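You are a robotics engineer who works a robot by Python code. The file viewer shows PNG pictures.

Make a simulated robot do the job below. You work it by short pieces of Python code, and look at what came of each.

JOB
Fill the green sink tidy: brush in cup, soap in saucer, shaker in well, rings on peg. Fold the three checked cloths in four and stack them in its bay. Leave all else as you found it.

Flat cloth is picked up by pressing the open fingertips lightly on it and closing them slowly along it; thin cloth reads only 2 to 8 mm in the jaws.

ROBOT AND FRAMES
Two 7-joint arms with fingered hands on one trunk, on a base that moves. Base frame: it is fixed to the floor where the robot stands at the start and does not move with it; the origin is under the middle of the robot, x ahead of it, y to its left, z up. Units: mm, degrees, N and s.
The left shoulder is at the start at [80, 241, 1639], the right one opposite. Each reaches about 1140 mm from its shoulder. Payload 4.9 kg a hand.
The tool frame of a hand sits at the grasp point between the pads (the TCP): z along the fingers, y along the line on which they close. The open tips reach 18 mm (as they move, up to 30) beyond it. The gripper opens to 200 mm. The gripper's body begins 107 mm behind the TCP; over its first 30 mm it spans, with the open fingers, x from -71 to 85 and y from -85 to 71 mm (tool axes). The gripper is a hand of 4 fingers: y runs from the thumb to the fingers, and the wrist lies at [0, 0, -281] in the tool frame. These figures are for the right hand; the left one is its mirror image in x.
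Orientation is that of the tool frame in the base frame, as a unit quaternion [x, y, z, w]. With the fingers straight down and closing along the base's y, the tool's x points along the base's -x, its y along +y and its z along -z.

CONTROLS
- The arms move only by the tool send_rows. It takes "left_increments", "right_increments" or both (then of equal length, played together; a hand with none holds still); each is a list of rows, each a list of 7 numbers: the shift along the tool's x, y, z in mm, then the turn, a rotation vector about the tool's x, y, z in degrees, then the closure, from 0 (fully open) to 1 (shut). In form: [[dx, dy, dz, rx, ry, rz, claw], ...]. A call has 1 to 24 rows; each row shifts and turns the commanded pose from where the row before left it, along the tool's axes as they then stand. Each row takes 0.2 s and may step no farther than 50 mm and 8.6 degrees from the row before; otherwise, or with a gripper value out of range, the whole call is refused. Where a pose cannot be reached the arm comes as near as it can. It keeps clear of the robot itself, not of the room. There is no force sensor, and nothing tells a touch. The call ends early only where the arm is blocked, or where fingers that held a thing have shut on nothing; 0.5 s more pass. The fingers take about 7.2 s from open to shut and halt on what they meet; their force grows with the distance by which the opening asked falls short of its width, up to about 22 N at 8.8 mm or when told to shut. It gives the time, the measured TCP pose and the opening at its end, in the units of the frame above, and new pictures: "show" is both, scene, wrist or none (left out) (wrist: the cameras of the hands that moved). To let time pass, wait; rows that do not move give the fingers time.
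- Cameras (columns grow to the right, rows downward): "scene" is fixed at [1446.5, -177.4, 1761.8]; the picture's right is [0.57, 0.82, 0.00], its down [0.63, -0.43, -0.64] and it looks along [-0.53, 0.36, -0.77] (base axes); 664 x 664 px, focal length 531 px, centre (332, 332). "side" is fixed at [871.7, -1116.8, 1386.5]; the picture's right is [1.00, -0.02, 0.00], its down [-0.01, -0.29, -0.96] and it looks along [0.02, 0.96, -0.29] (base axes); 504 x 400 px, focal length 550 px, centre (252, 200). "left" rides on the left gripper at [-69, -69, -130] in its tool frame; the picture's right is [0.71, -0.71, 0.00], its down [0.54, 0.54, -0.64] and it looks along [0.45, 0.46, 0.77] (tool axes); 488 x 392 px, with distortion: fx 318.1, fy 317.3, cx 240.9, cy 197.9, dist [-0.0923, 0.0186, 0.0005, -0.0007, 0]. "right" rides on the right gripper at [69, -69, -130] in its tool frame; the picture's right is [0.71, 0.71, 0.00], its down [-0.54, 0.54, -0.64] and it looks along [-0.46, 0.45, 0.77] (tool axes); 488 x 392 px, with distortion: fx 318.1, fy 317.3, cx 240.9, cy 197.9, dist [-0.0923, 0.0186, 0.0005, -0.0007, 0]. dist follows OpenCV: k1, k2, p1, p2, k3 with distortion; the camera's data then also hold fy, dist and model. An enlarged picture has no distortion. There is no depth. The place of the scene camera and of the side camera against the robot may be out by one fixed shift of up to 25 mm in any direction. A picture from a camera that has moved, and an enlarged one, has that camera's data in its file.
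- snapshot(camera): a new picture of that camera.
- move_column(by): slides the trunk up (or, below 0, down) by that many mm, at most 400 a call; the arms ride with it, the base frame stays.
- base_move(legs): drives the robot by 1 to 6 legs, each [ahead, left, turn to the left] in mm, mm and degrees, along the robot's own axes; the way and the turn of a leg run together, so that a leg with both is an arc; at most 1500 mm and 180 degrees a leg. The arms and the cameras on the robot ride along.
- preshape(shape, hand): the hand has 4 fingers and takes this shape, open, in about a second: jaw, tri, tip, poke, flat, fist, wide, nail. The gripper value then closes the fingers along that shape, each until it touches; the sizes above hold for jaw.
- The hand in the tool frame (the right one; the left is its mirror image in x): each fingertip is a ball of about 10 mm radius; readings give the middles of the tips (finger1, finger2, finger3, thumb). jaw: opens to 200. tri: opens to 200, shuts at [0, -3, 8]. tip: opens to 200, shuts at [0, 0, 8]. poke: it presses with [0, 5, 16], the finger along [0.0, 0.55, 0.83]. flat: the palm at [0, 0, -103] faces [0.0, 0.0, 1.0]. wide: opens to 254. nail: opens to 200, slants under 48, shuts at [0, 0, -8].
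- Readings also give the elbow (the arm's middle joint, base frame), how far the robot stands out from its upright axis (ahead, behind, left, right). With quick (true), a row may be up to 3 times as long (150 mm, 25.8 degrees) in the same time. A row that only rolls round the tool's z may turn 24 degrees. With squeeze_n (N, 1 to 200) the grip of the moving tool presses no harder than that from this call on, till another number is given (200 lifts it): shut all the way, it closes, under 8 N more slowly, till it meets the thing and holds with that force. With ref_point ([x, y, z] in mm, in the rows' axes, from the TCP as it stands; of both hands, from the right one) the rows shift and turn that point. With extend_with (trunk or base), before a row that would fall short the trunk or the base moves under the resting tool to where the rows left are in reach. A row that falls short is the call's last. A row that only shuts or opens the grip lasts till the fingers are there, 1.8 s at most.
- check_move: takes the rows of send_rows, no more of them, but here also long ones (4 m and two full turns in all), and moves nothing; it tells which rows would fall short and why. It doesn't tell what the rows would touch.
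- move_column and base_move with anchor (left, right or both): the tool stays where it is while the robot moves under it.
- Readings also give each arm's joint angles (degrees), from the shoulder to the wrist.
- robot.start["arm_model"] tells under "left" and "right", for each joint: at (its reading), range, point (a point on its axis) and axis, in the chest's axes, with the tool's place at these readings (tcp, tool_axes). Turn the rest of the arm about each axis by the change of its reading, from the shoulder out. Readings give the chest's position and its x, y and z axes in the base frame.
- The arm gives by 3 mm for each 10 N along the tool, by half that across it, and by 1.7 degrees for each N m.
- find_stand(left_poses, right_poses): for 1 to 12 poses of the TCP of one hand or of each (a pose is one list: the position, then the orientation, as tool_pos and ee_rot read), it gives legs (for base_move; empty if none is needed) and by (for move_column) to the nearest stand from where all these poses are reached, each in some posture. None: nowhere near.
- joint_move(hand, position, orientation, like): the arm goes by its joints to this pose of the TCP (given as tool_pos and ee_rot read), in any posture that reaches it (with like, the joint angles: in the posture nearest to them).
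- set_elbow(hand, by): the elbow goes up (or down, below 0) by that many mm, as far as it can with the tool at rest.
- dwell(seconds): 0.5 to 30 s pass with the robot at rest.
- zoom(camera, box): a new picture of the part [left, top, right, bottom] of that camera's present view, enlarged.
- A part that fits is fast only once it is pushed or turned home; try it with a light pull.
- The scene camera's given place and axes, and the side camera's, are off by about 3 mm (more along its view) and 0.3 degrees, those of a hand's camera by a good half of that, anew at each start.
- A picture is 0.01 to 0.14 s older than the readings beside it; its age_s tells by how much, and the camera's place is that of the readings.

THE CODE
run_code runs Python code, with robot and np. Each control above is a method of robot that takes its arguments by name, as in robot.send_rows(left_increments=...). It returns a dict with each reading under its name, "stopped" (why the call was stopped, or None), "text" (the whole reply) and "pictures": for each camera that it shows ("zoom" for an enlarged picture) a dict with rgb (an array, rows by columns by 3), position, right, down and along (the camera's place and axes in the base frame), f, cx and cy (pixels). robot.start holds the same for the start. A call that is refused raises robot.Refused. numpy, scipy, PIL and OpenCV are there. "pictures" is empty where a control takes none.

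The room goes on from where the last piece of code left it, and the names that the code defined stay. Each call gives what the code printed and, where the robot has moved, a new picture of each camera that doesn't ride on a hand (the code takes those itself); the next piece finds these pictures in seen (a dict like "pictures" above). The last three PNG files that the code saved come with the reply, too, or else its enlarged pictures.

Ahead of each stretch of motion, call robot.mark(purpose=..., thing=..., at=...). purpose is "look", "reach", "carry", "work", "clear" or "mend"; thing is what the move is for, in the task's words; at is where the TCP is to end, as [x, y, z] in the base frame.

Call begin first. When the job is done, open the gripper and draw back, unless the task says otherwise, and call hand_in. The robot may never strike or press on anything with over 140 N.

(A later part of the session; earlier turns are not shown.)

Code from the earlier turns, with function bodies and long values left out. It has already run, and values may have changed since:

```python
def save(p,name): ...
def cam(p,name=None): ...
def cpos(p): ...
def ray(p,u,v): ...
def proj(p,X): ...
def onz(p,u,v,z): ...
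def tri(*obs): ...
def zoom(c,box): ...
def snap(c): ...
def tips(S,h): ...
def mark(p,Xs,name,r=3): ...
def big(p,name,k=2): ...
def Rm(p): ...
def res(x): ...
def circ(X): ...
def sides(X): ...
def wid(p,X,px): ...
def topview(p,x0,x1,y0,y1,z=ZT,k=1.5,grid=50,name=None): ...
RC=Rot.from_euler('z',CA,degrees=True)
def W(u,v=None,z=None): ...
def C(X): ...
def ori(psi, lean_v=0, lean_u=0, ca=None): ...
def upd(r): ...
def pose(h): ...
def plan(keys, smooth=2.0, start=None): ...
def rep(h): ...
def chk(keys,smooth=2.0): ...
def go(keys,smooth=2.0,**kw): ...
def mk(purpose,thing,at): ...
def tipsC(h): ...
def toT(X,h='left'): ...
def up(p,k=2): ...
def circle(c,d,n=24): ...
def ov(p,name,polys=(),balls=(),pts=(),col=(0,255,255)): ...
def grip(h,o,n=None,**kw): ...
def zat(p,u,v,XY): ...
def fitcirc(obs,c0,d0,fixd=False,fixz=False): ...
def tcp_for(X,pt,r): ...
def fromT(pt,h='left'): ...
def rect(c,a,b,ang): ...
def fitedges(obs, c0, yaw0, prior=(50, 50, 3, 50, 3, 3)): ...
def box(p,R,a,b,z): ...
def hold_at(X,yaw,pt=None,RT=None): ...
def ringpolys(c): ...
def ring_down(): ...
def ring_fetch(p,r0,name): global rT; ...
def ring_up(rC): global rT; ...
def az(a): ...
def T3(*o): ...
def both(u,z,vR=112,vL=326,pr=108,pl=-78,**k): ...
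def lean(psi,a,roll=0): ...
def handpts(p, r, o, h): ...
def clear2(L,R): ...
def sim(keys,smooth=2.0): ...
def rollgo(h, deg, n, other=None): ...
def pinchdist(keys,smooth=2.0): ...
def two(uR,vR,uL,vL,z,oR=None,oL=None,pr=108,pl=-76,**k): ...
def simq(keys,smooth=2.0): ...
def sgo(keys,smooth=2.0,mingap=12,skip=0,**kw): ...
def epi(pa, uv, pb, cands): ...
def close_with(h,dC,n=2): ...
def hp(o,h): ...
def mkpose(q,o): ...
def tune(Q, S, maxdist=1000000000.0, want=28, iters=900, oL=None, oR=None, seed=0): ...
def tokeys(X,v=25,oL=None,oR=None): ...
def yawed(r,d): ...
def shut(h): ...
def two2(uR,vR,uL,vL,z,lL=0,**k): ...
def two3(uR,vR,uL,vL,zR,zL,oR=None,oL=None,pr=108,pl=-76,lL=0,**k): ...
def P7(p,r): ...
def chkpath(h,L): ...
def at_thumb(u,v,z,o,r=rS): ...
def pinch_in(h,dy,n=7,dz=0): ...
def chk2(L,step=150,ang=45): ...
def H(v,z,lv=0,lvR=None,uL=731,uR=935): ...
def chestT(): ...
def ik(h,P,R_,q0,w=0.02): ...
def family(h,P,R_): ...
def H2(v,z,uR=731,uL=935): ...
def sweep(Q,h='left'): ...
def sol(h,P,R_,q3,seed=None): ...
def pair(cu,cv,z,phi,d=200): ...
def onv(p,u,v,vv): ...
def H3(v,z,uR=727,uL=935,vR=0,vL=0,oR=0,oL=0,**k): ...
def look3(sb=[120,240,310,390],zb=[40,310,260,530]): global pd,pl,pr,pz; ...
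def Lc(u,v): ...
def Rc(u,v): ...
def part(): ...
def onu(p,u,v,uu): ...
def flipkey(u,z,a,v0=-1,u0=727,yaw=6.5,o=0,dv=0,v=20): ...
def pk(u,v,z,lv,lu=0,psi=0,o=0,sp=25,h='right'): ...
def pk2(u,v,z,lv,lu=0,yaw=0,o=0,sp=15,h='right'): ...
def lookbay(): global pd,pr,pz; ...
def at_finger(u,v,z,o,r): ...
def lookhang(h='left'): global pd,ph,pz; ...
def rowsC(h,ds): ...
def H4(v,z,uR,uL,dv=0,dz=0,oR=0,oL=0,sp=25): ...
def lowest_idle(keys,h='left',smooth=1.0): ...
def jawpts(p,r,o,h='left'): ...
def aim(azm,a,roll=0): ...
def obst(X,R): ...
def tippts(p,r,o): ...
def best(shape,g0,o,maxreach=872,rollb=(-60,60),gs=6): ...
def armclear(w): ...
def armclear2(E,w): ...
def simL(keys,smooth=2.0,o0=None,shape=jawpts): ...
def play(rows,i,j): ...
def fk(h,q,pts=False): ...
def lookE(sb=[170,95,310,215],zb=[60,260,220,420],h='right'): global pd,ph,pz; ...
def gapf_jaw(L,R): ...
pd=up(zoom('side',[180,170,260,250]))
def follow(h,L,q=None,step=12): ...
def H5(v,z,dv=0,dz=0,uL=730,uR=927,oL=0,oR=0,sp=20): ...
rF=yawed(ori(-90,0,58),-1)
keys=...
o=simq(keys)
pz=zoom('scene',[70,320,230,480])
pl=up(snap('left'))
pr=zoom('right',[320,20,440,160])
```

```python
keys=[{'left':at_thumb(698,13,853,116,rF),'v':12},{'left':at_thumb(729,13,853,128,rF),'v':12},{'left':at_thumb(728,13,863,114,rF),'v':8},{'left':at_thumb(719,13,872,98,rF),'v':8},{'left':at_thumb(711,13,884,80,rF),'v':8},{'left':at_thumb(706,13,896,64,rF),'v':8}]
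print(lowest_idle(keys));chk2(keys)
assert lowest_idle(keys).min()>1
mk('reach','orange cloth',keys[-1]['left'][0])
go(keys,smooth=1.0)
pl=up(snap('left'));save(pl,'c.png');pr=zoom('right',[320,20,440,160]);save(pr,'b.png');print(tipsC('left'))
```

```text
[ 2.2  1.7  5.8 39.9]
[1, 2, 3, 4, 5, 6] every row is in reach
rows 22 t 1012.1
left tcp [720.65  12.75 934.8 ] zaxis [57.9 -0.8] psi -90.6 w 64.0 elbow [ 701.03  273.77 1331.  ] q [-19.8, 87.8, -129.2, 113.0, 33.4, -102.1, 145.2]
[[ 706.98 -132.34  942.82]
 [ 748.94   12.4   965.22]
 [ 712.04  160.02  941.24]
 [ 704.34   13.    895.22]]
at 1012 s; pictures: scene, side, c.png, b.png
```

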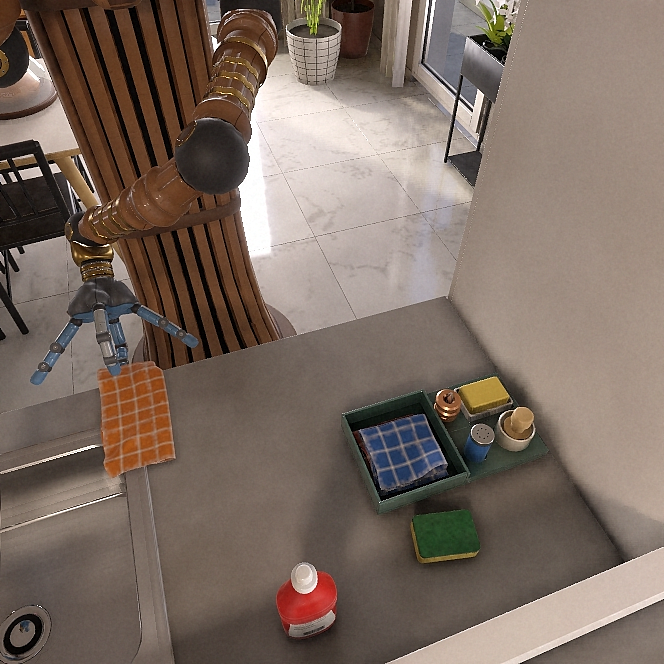

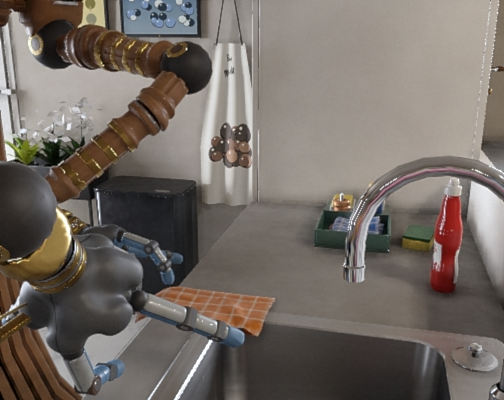

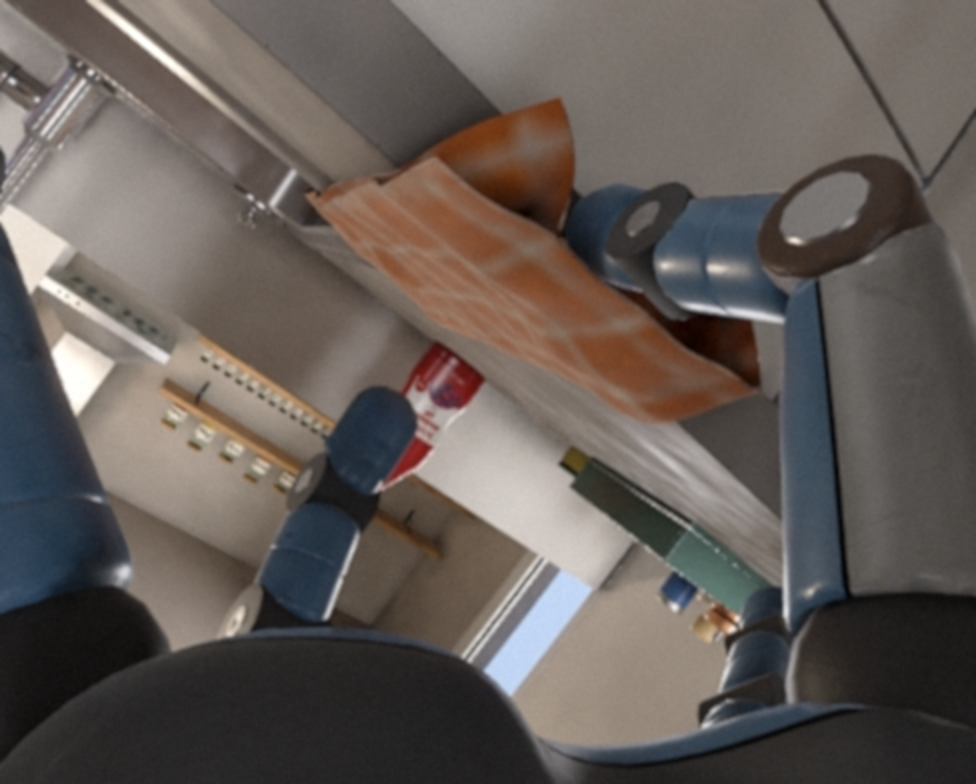

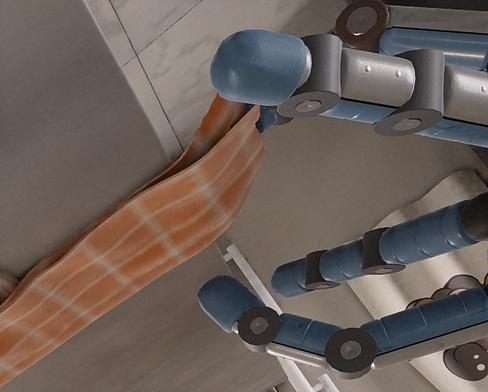

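```python
keys=[{'left':at_thumb(708,13,906,50,rF),'v':6},{'left':at_thumb(707,13,916,38,rF),'v':6}]
mk('reach','orange cloth',keys[-1]['left'][0])
go(keys,smooth=1.0)
pl=up(snap('left'));save(pl,'c.png');pr=zoom('right',[320,20,440,160]);save(pr,'b.png');pz=zoom('scene',[70,330,190,450]);save(pz,'a.png');print(tipsC('left'))
```

```text
rows 6 t 1013.9
left tcp [715.51  12.62 943.6 ] zaxis [58.  -0.8] psi -90.9 w 39.0 elbow [ 700.58  271.58 1338.  ] q [-20.1, 88.5, -128.9, 113.9, 34.4, -102.7, 145.6]
[[ 704.42 -128.92  948.7 ]
 [ 735.72   12.51  963.29]
 [ 709.85  155.43  948.27]
 [ 706.88   12.35  917.15]]
at 1014 s; pictures: scene, side, c.png, b.png, a.png
```

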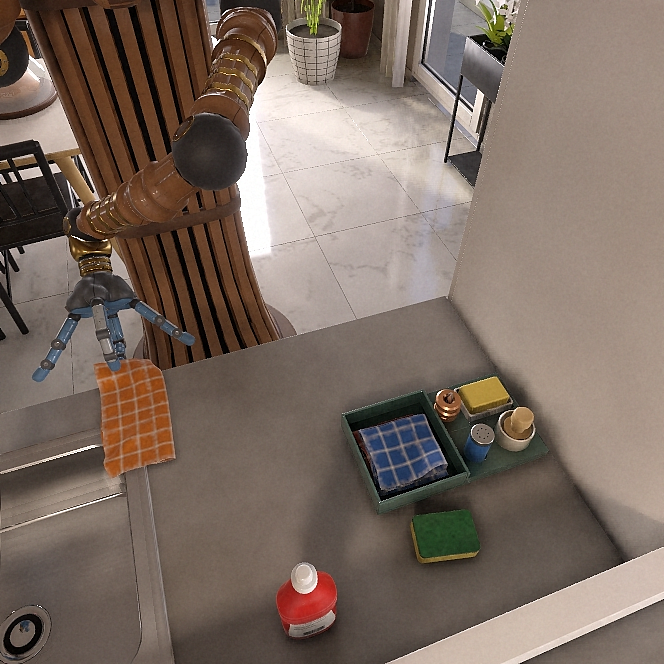

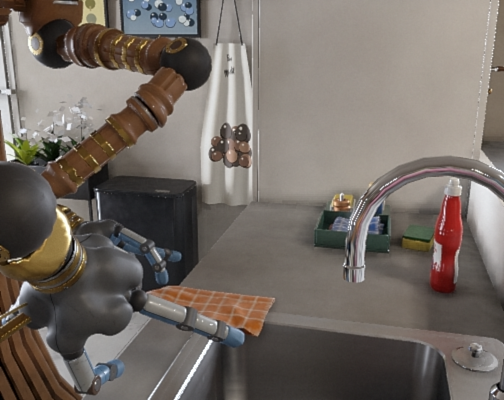

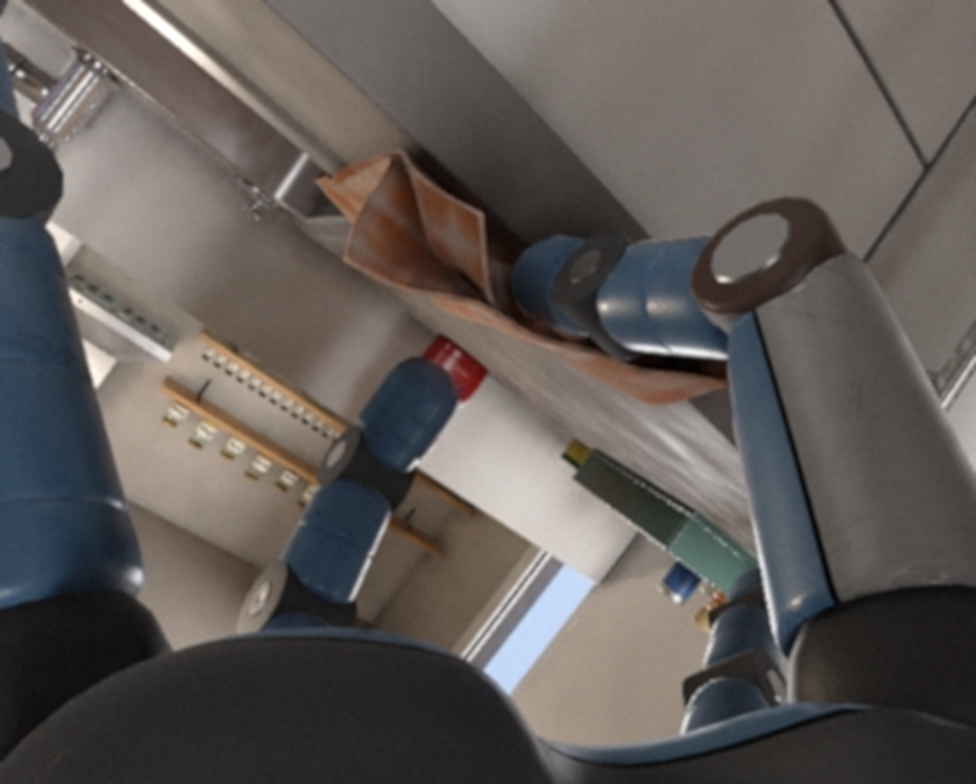

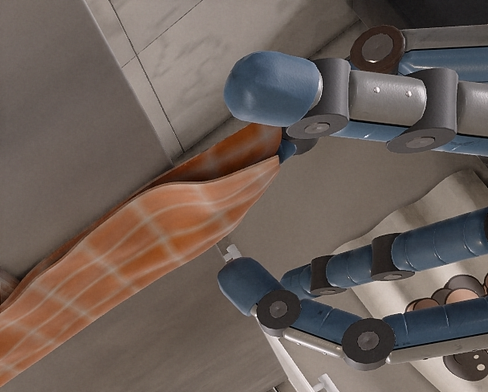

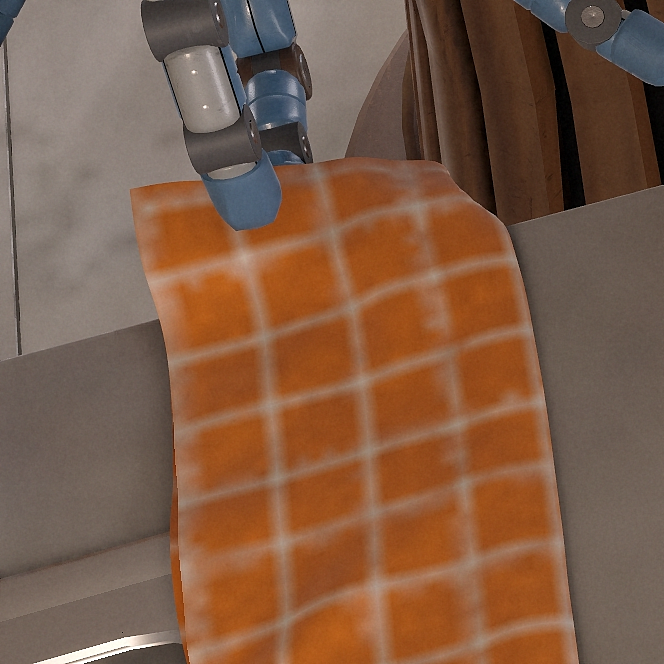

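```python
print(C(onz(pz,290,166,932)),C(onz(pz,290,166,928)));T3((pz,131,189),(pl,345,260))
print(onv(pl,535,340,13),onv(pl,520,332,13),onv(pl,550,347,13))
epi(pl,(535,340),pz,[(200,178),(260,170),(300,165),(350,158),(400,159)])
```

```text
[701.46  19.89 932.  ] [697.99  19.02 928.  ]
[705.54 -30.8  945.74] [0.6, 0.6]
[699.45  13.   933.31] [708.56  13.   932.79] [691.53  13.   933.57]
0.1 [701.25  13.76 933.01] [271.03 168.62]
at 1014 s; pictures: none, as the robot has not moved
```

```python
mk('reach','orange cloth',W(716,13,929))
go([{'left':at_thumb(715.5,13,916,34,rF),'v':4}],smooth=1.0)
pinch_in('left',-17,7,0)
pl=up(snap('left'));save(pl,'c.png');pr=zoom('right',[320,20,440,160]);save(pr,'b.png');pz=zoom('scene',[70,330,230,490]);save(pz,'a.png');print(tipsC('left'))
```

```text
rows 3 t 1015.5
left tcp [722.83  13.13 943.1 ] zaxis [57.9 -0.8] psi -90.6 w 35.5 elbow [ 702.7   275.25 1339.  ] q [-19.5, 88.6, -129.0, 113.5, 34.0, -102.0, 145.0]
pinch None 1017.9 0.0 [[-134.3, 0.7, -3.8], [0.4, 7.4, 12.3], [134.0, -0.4, -3.5], [0.7, -10.1, 10.7]]
left tcp [714.48  13.38 929.1 ] zaxis [57.9 -0.9] psi -90.8 w 0.0 elbow [ 699.62  271.32 1324.  ] q [-20.2, 86.8, -129.5, 112.8, 33.0, -102.7, 145.7]
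[[ 709.42 -120.85  931.93]
 [ 728.84   13.54  928.84]
 [ 713.52  147.41  930.4 ]
 [ 718.2    13.99  914.86]]
at 1018 s; pictures: scene, side, c.png, b.png, a.png
```

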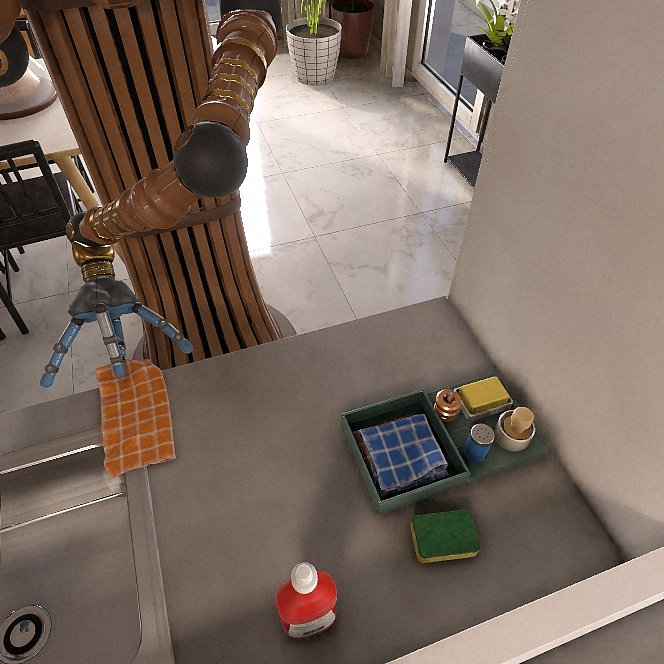

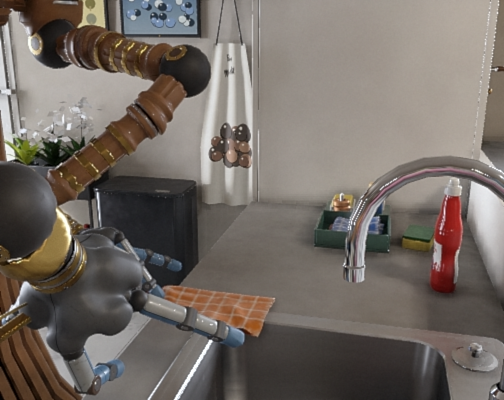

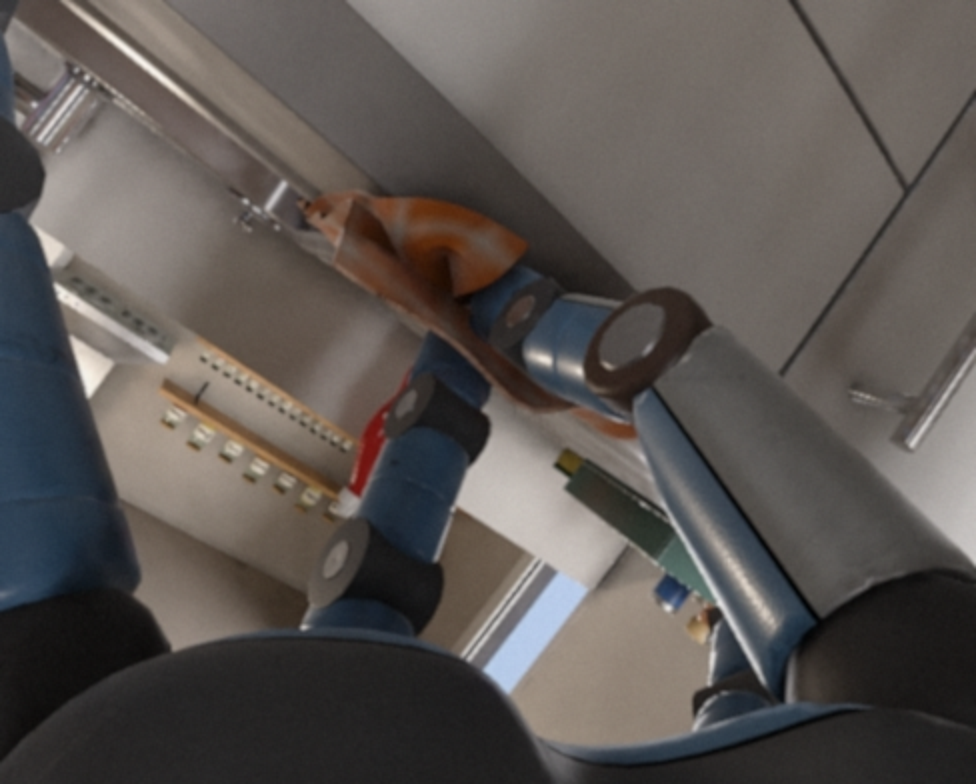

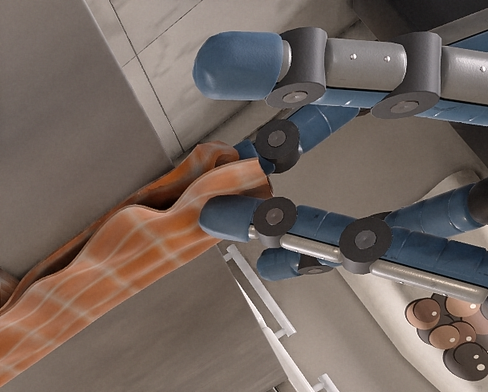

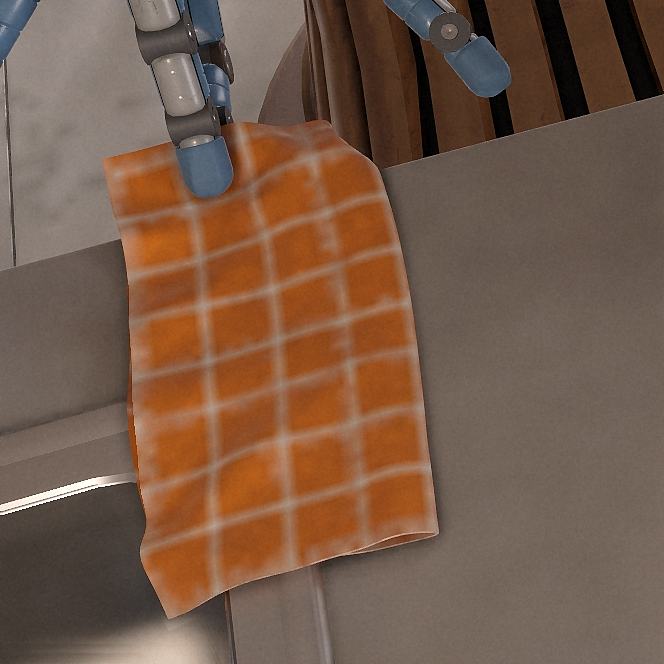

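```python
import inspect
rep('left');rep('right')
```

```text
left tcp [714.48  13.38 929.1 ] zaxis [57.9 -0.9] psi -90.8 w 0.0 elbow [ 699.62  271.32 1324.  ] q [-20.2, 86.8, -129.5, 112.8, 33.0, -102.7, 145.7]
right tcp [ 820.2  -300.04 1040.1 ] zaxis [ 0.  39.8] psi 3.8 w 61.2 elbow [ 402.89 -460.41 1251.  ] q [84.0, 73.4, -85.9, 86.7, 112.7, -89.8, -88.4]
at 1018 s; pictures: none, as the robot has not moved
```

```python
pl=up(snap('left'));save(pl,'a.png')
pr=zoom('right',[320,20,440,160]);save(pr,'b.png')
pd=up(zoom('side',[170,260,310,360]));save(pd,'c.png')
print(tipsC('left') if 'tipsC' in globals() else None)
```

```text
[[ 709.42 -120.85  931.93]
 [ 728.84   13.54  928.84]
 [ 713.52  147.41  930.4 ]
 [ 718.2    13.99  914.86]]
at 1018 s; pictures: a.png, b.png, c.png
```

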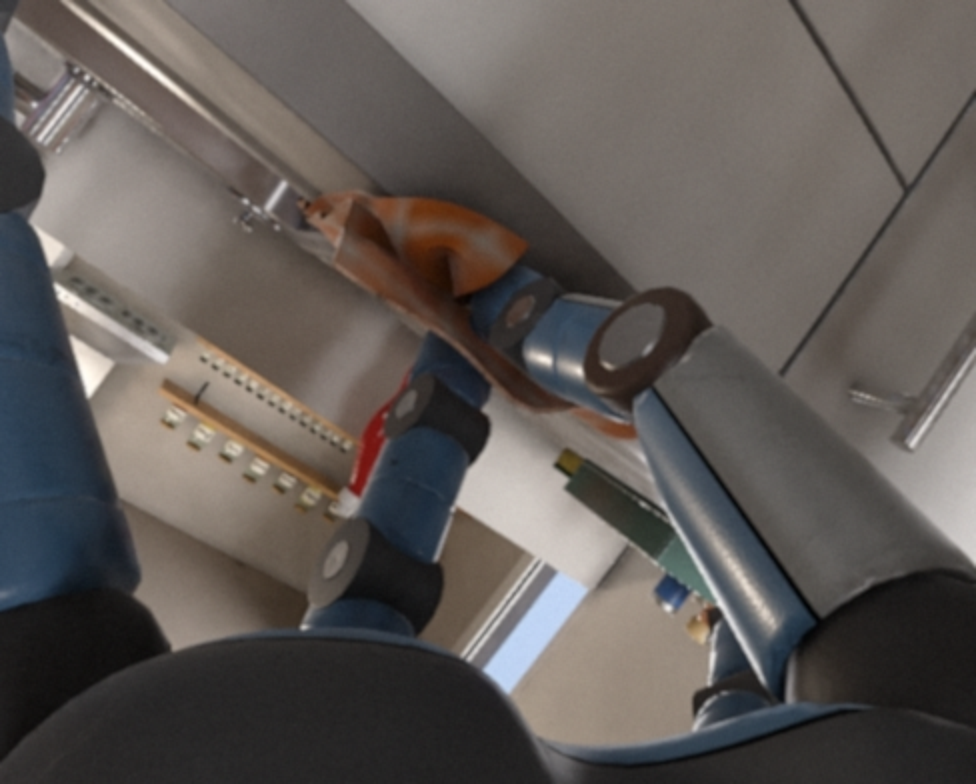

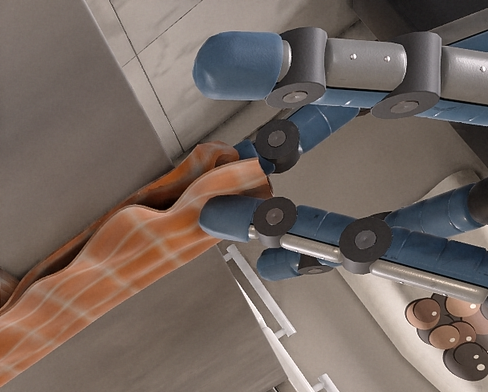

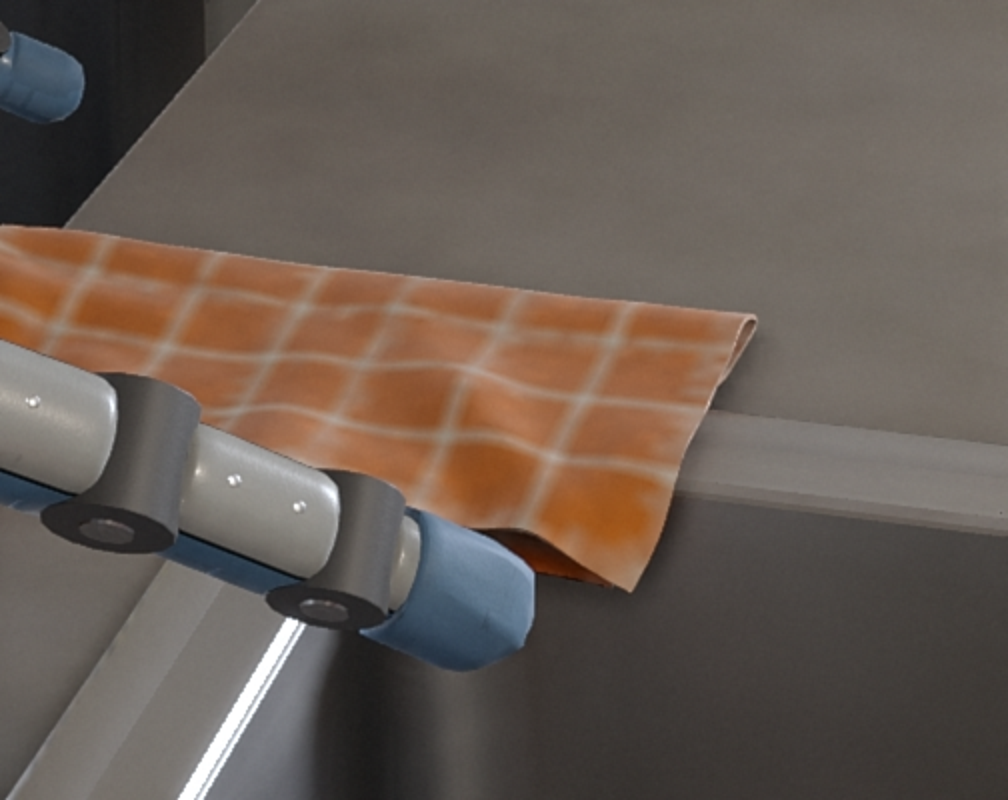

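```python
pl=zoom('left',[140,80,330,235]);save(up(pl),'a.png')
pr=zoom('right',[365,50,415,110]);save(up(pr),'b.png')
pz=zoom('scene',[60,340,180,460]);save(pz,'c.png')
```

```text
at 1018 s; pictures: a.png, b.png, c.png
```

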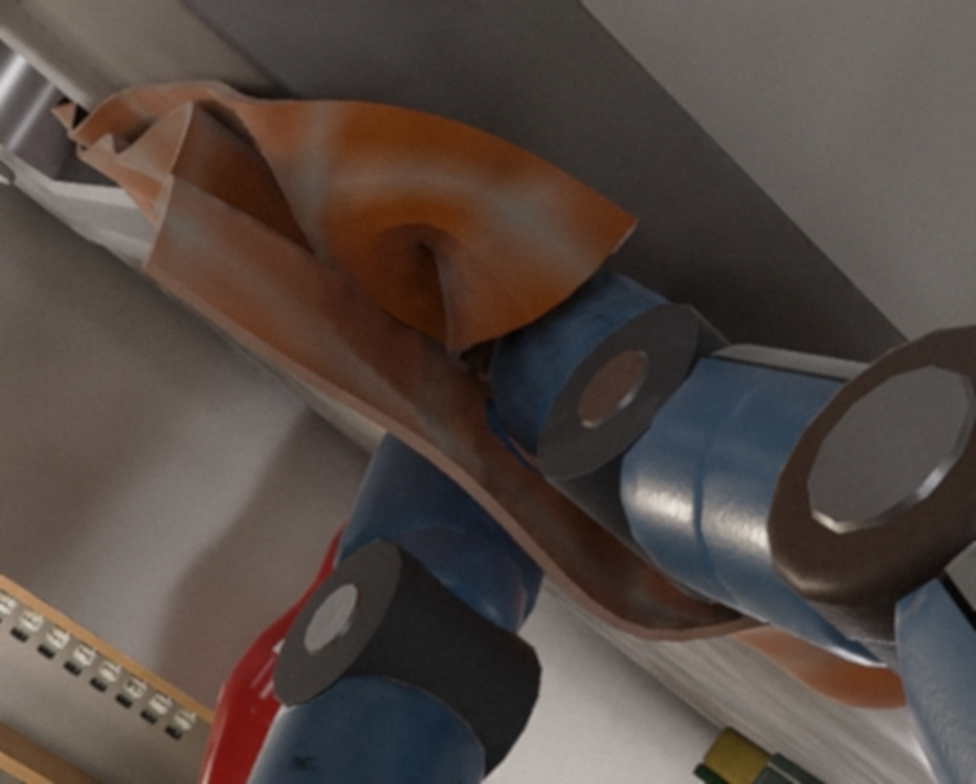

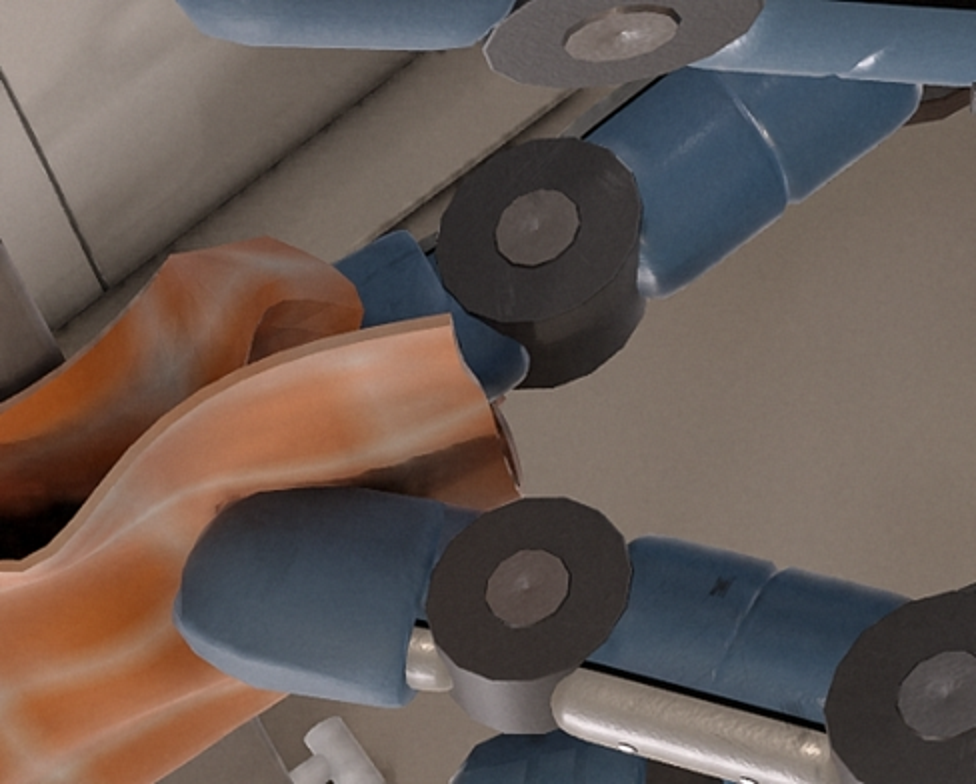

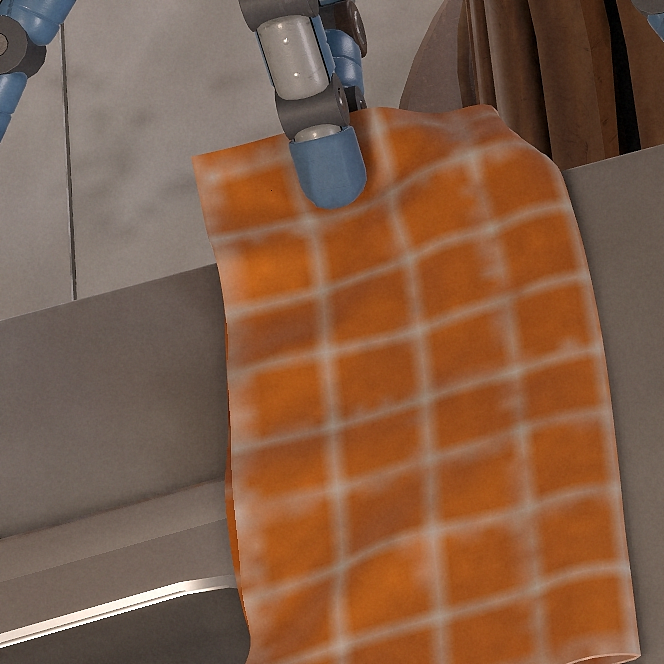

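```python
PL=up(pl);PR=up(pr)
t=tipsC('left');g=(t[1]+t[3])/2
ov(PL,'a.png',balls=[W(*t[1]),W(*t[3])],pts=[W(*g),W(g[0]-8,g[1],g[2]+6),W(g[0]+8,g[1],g[2]-6)])
ov(PR,'b.png',balls=[W(*t[1]),W(*t[3])],pts=[W(*g)])
print(onv(PL,450,350,0),onv(PL,450,350,-5),onv(PL,490,350,5),onv(PL,490,350,14),onv(PL,635,222,-10),onv(PL,635,222,0))
print(C(PL['position']))
```

```text
[723.15   0.   919.43] [708.46  -5.   921.3 ] [727.21   5.   916.11] [752.02  14.   912.51] [677.36 -10.   908.76] [702.96   0.   901.68]
[566.59 -53.27 939.4 ]
at 1018 s; pictures: a.png, b.png
```

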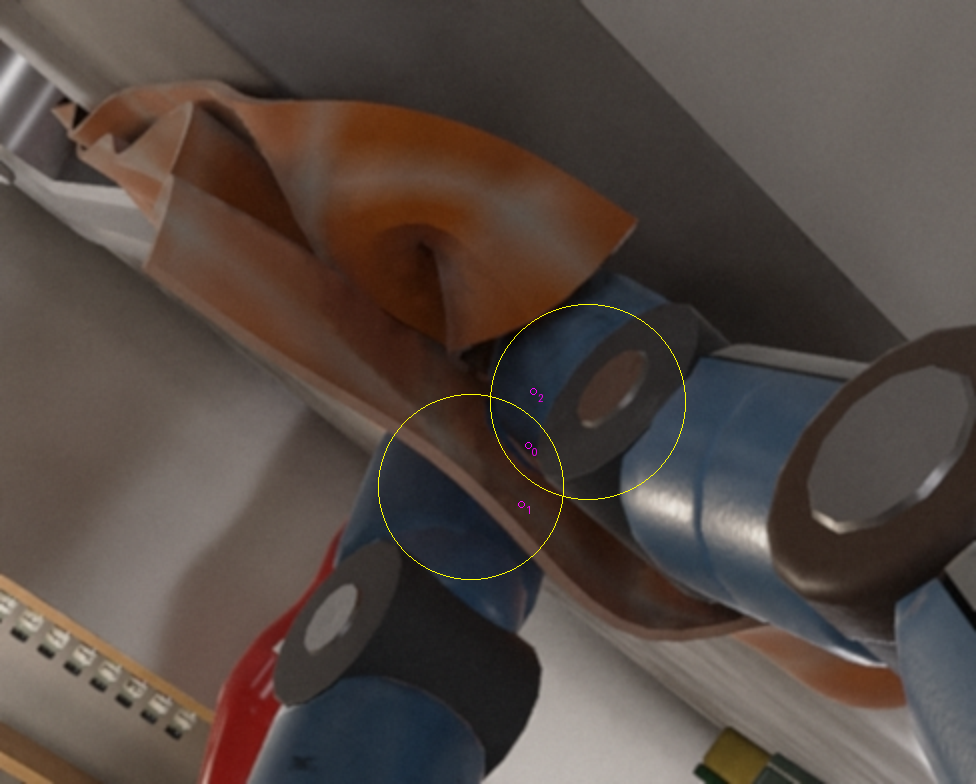

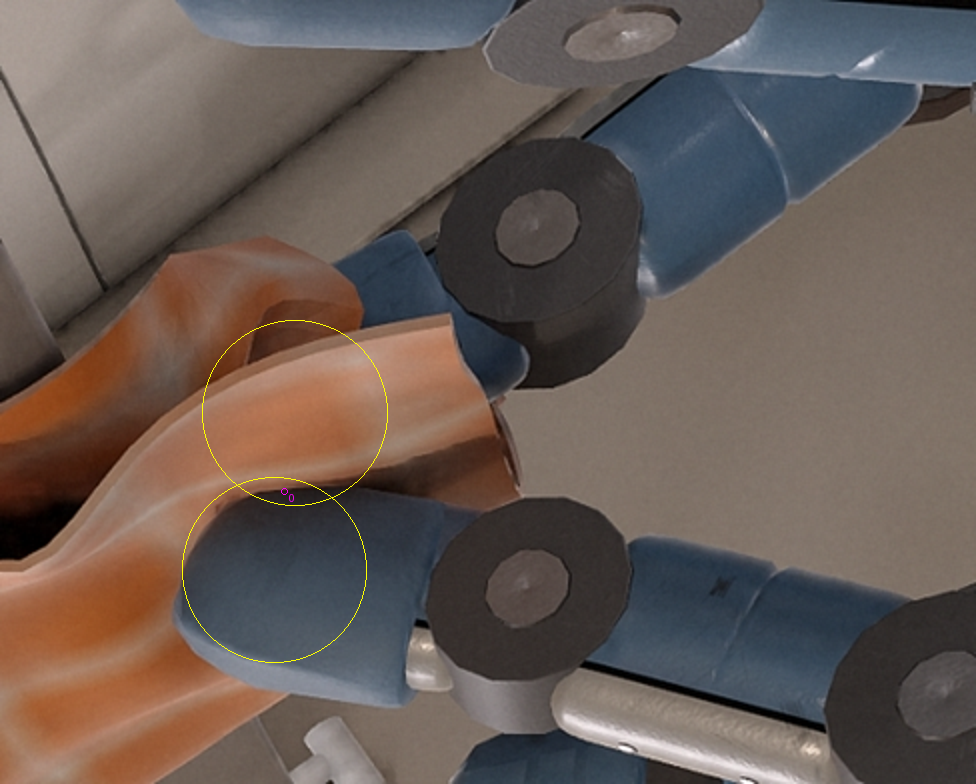

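```python
K=[{'left':at_thumb(713,13.5,908,22,rF),'v':8},
   {'left':at_thumb(705,13.5,896,50,rF),'v':8},
   {'left':at_thumb(701,13.5,878,80,rF),'v':8},
   {'left':at_thumb(704,13.5,858,108,rF),'v':8}]
o=simq(K);print(np.round(o.min(0)))
mk('mend','orange checked cloth',K[-1]['left'][0])
sgo(K,smooth=1.5)
print(tipsC('left'))
pl=up(snap('left'));save(pl,'a.png')
pr=zoom('right',[320,10,440,130]);save(up(pr),'b.png')
pz=zoom('scene',[60,340,200,520]);save(pz,'c.png')
```

```text
[192. 844. 998.]
gap [192, 192, 192, 192, 192, 192, 192, 192, 192, 192, 192, 193, 193, 194, 194, 194, 194, 194, 194, 194, 194] lowest [844. 998.]
rows 21 t 1024.3
left tcp [731.17  13.29 915.4 ] zaxis [58.1 -0.6] psi -91.6 w 107.2 elbow [ 700.06  273.51 1320.  ] q [-20.0, 86.5, -130.8, 110.3, 32.3, -100.3, 144.8]
[[ 717.89 -131.65  921.71]
 [ 771.08   12.08  964.64]
 [ 722.24  159.31  924.1 ]
 [ 704.87   14.34  857.93]]
at 1024 s; pictures: scene, side, a.png, b.png, c.png
```

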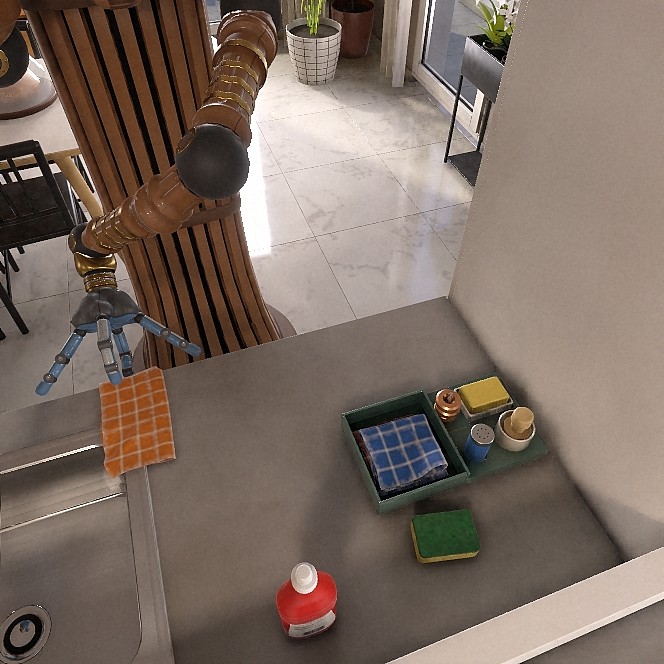

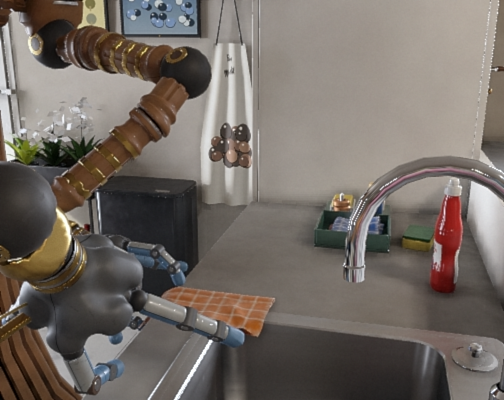

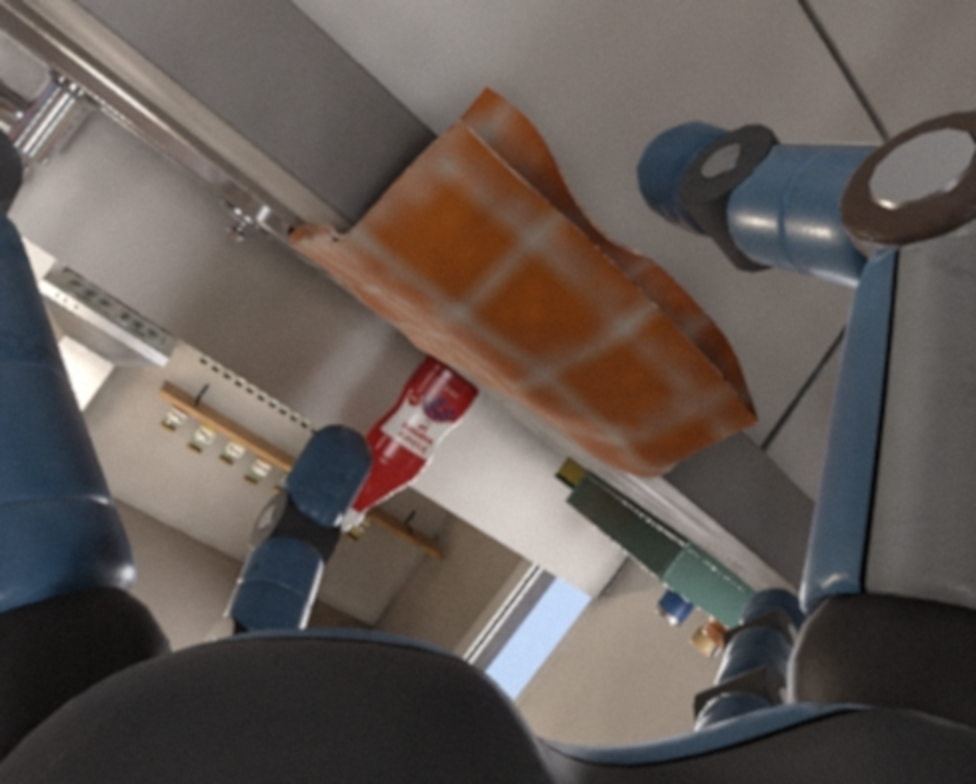

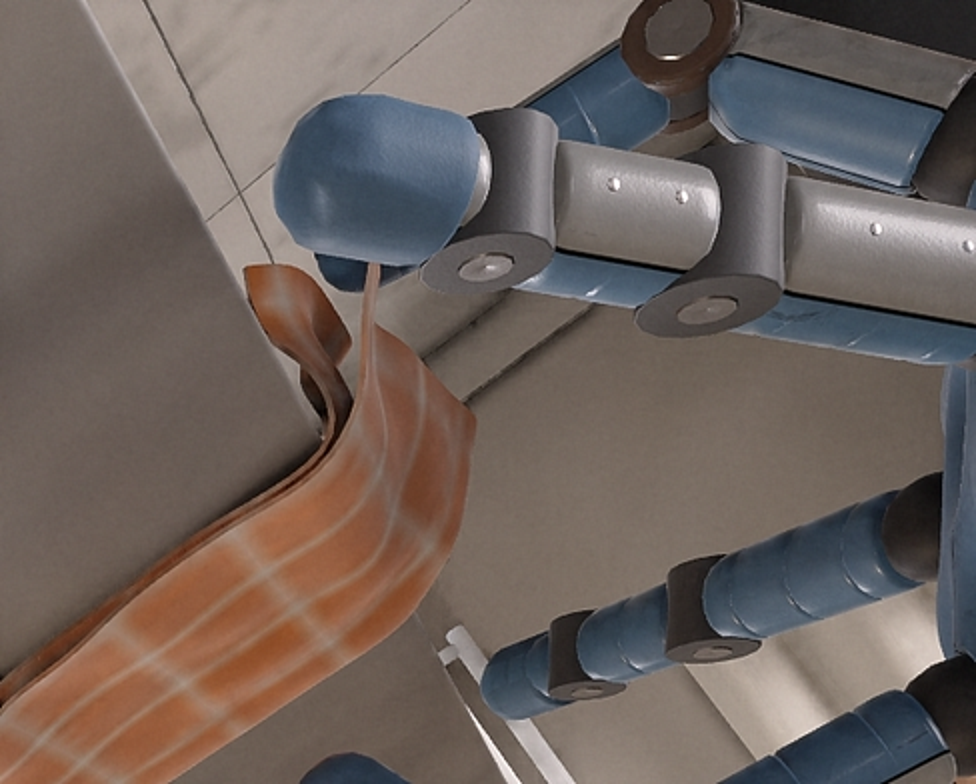

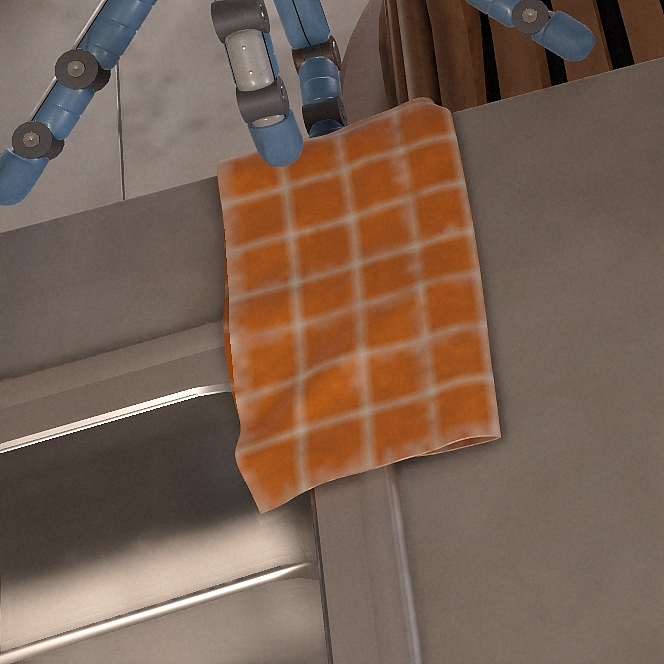

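```python
PL=pl;PR=up(pr)
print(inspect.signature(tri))
T3((PL,488,90),(PR,246,268))
for q in [(530,125),(560,175),(600,238),(620,250),(650,260),(690,300),(720,335)]:
    print(q,[np.round(onu(PL,*q,uu)) for uu in (712,720,728)])
for q in [(290,266),(325,295),(350,340),(337,362)]:
    print(q,[np.round(onv(PR,*q,vv)) for vv in (-20,0,13)])
for q in [(375,325),(415,350),(470,410)]:
    print(q,[np.round(onv(PR,*q,vv)) for vv in (0,13,40,85)])
pl2=zoom('left',[200,30,400,230]);save(up(pl2),'a.png')
```

```text
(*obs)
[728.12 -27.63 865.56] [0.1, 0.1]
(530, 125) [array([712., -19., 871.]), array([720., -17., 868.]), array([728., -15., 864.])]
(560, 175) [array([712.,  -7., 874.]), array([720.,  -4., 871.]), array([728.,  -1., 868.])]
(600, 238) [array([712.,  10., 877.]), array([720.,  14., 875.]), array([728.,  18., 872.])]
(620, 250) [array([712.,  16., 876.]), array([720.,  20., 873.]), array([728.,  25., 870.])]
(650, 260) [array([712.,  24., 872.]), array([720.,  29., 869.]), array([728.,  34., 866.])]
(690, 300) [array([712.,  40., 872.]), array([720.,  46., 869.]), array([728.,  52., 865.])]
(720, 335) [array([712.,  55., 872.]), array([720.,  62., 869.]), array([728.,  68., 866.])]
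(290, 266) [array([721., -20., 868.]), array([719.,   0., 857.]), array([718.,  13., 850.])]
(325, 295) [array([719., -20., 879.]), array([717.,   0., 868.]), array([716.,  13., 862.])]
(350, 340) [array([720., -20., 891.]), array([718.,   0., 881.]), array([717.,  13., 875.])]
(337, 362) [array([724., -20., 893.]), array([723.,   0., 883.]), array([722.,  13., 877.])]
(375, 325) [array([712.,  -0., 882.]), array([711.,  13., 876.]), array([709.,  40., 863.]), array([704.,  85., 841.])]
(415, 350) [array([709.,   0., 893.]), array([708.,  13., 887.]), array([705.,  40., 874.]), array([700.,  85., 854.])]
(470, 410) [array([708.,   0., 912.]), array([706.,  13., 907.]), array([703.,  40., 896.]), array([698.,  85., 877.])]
at 1024 s; pictures: a.png
```

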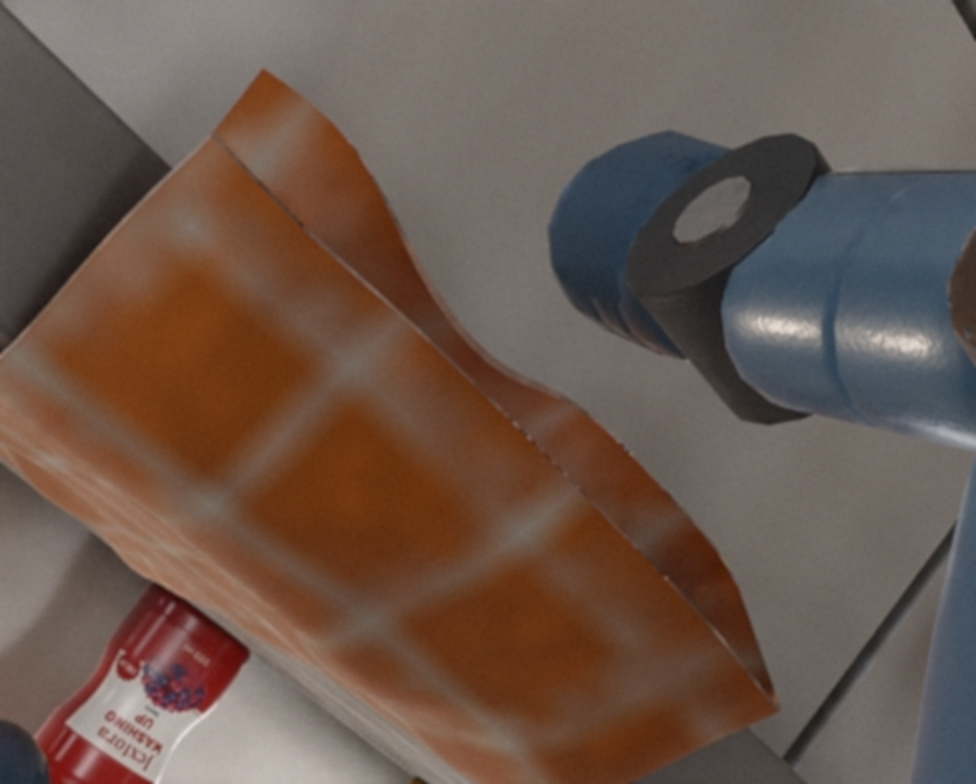

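```python
L=[]
def scan(name,o,d=0):
    if isinstance(o,dict):
        if 'rgb' in o and 'position' in o:
            c=C(np.array(o['position']))
            if c[0]<720 and c[2]<1400: L.append((name,o,c))
        elif d<2:
            for k,v in list(o.items()): scan(name+'['+repr(k)+']',v,d+1)
    elif isinstance(o,(list,tuple)) and d<2 and len(o)<50:
        for i,v in enumerate(o): scan(name+f'[{i}]',v,d+1)
for k,v in list(globals().items()):
    if k not in('L',) and not k.startswith('_'): scan(k,v)
for n,o,c in L: print(n,np.round(c),np.round(RC.inv().apply(o['along']),2),o['rgb'].shape)
```

```text
pl [583. -54. 925.] [ 0.9   0.44 -0.02] (784, 976, 3)
zr [ 628.  -42. 1288.] [ 0.32  0.56 -0.77] (392, 488, 3)
u2 [ 628.  -42. 1288.] [ 0.32  0.56 -0.77] (392, 488, 3)
u3 [ 628.  -42. 1288.] [ 0.32  0.56 -0.77] (392, 488, 3)
ob[1][0] [ 628.  -42. 1288.] [ 0.32  0.56 -0.77] (392, 488, 3)
ST['pictures']['right'] [ 628.  -42. 1288.] [ 0.32  0.56 -0.77] (392, 488, 3)
ST['pictures']['left'] [ 620.  546. 1244.] [-0.56  0.32 -0.77] (392, 488, 3)
pr0 [ 628.  -42. 1288.] [ 0.32  0.56 -0.77] (392, 488, 3)
pl0 [ 620.  546. 1244.] [-0.56  0.32 -0.77] (392, 488, 3)
pl2 [583. -54. 925.] [ 0.9   0.44 -0.02] (392, 488, 3)
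ph [ 689.   27. 1279.] [ 0.6  -0.17 -0.78] (784, 976, 3)
PL [583. -54. 925.] [ 0.9   0.44 -0.02] (784, 976, 3)
at 1024 s; pictures: none, as the robot has not moved
```

```python
p,r=pose('left')
# thumb distal joint cap seen in left cam at (725,160) of PL ; middle joint at (935,180)
for q in [(725,160),(935,180),(675,165)]:
    print(q,[np.round(onv(PL,*q,vv)) for vv in (0,2,4,14)])
```

```text
(725, 160) [array([672.,   0., 867.]), array([675.,   2., 865.]), array([678.,   4., 863.]), array([695.,  14., 852.])]
(935, 180) [array([632.,   0., 874.]), array([634.,   2., 872.]), array([636.,   4., 870.]), array([645.,  14., 860.])]
(675, 165) [array([685.,   0., 867.]), array([689.,   2., 865.]), array([693.,   4., 863.]), array([712.,  14., 852.])]
at 1024 s; pictures: none, as the robot has not moved
```

```python
PA=snap('left')
K=[{'left':at_thumb(714,13.5,855,122,rF),'v':8},
   {'left':at_thumb(730,13.5,855,131,rF),'v':8}]
mk('mend','orange checked cloth',K[-1]['left'][0])
sgo(K,smooth=1.0)
print(tipsC('left'))
PB=snap('left');save(up(PB),'a.png')
pr=zoom('right',[320,10,440,130]);save(up(pr),'b.png')
save(up(PA),'c.png')
```

```text
gap [193, 189, 186, 182, 178, 176] lowest [843. 998.]
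rows 6 t 1025.7
left tcp [763.07  13.25 923.2 ] zaxis [57.8 -0.8] psi -90.8 w 130.3 elbow [ 707.33  288.91 1334.  ] q [-17.8, 88.0, -130.7, 108.9, 31.8, -96.7, 142.8]
[[ 750.   -131.66  930.72]
 [ 809.86   12.77  983.19]
 [ 754.02  159.31  930.81]
 [ 729.77   14.01  854.95]]
at 1026 s; pictures: scene, side, a.png, b.png, c.png
```

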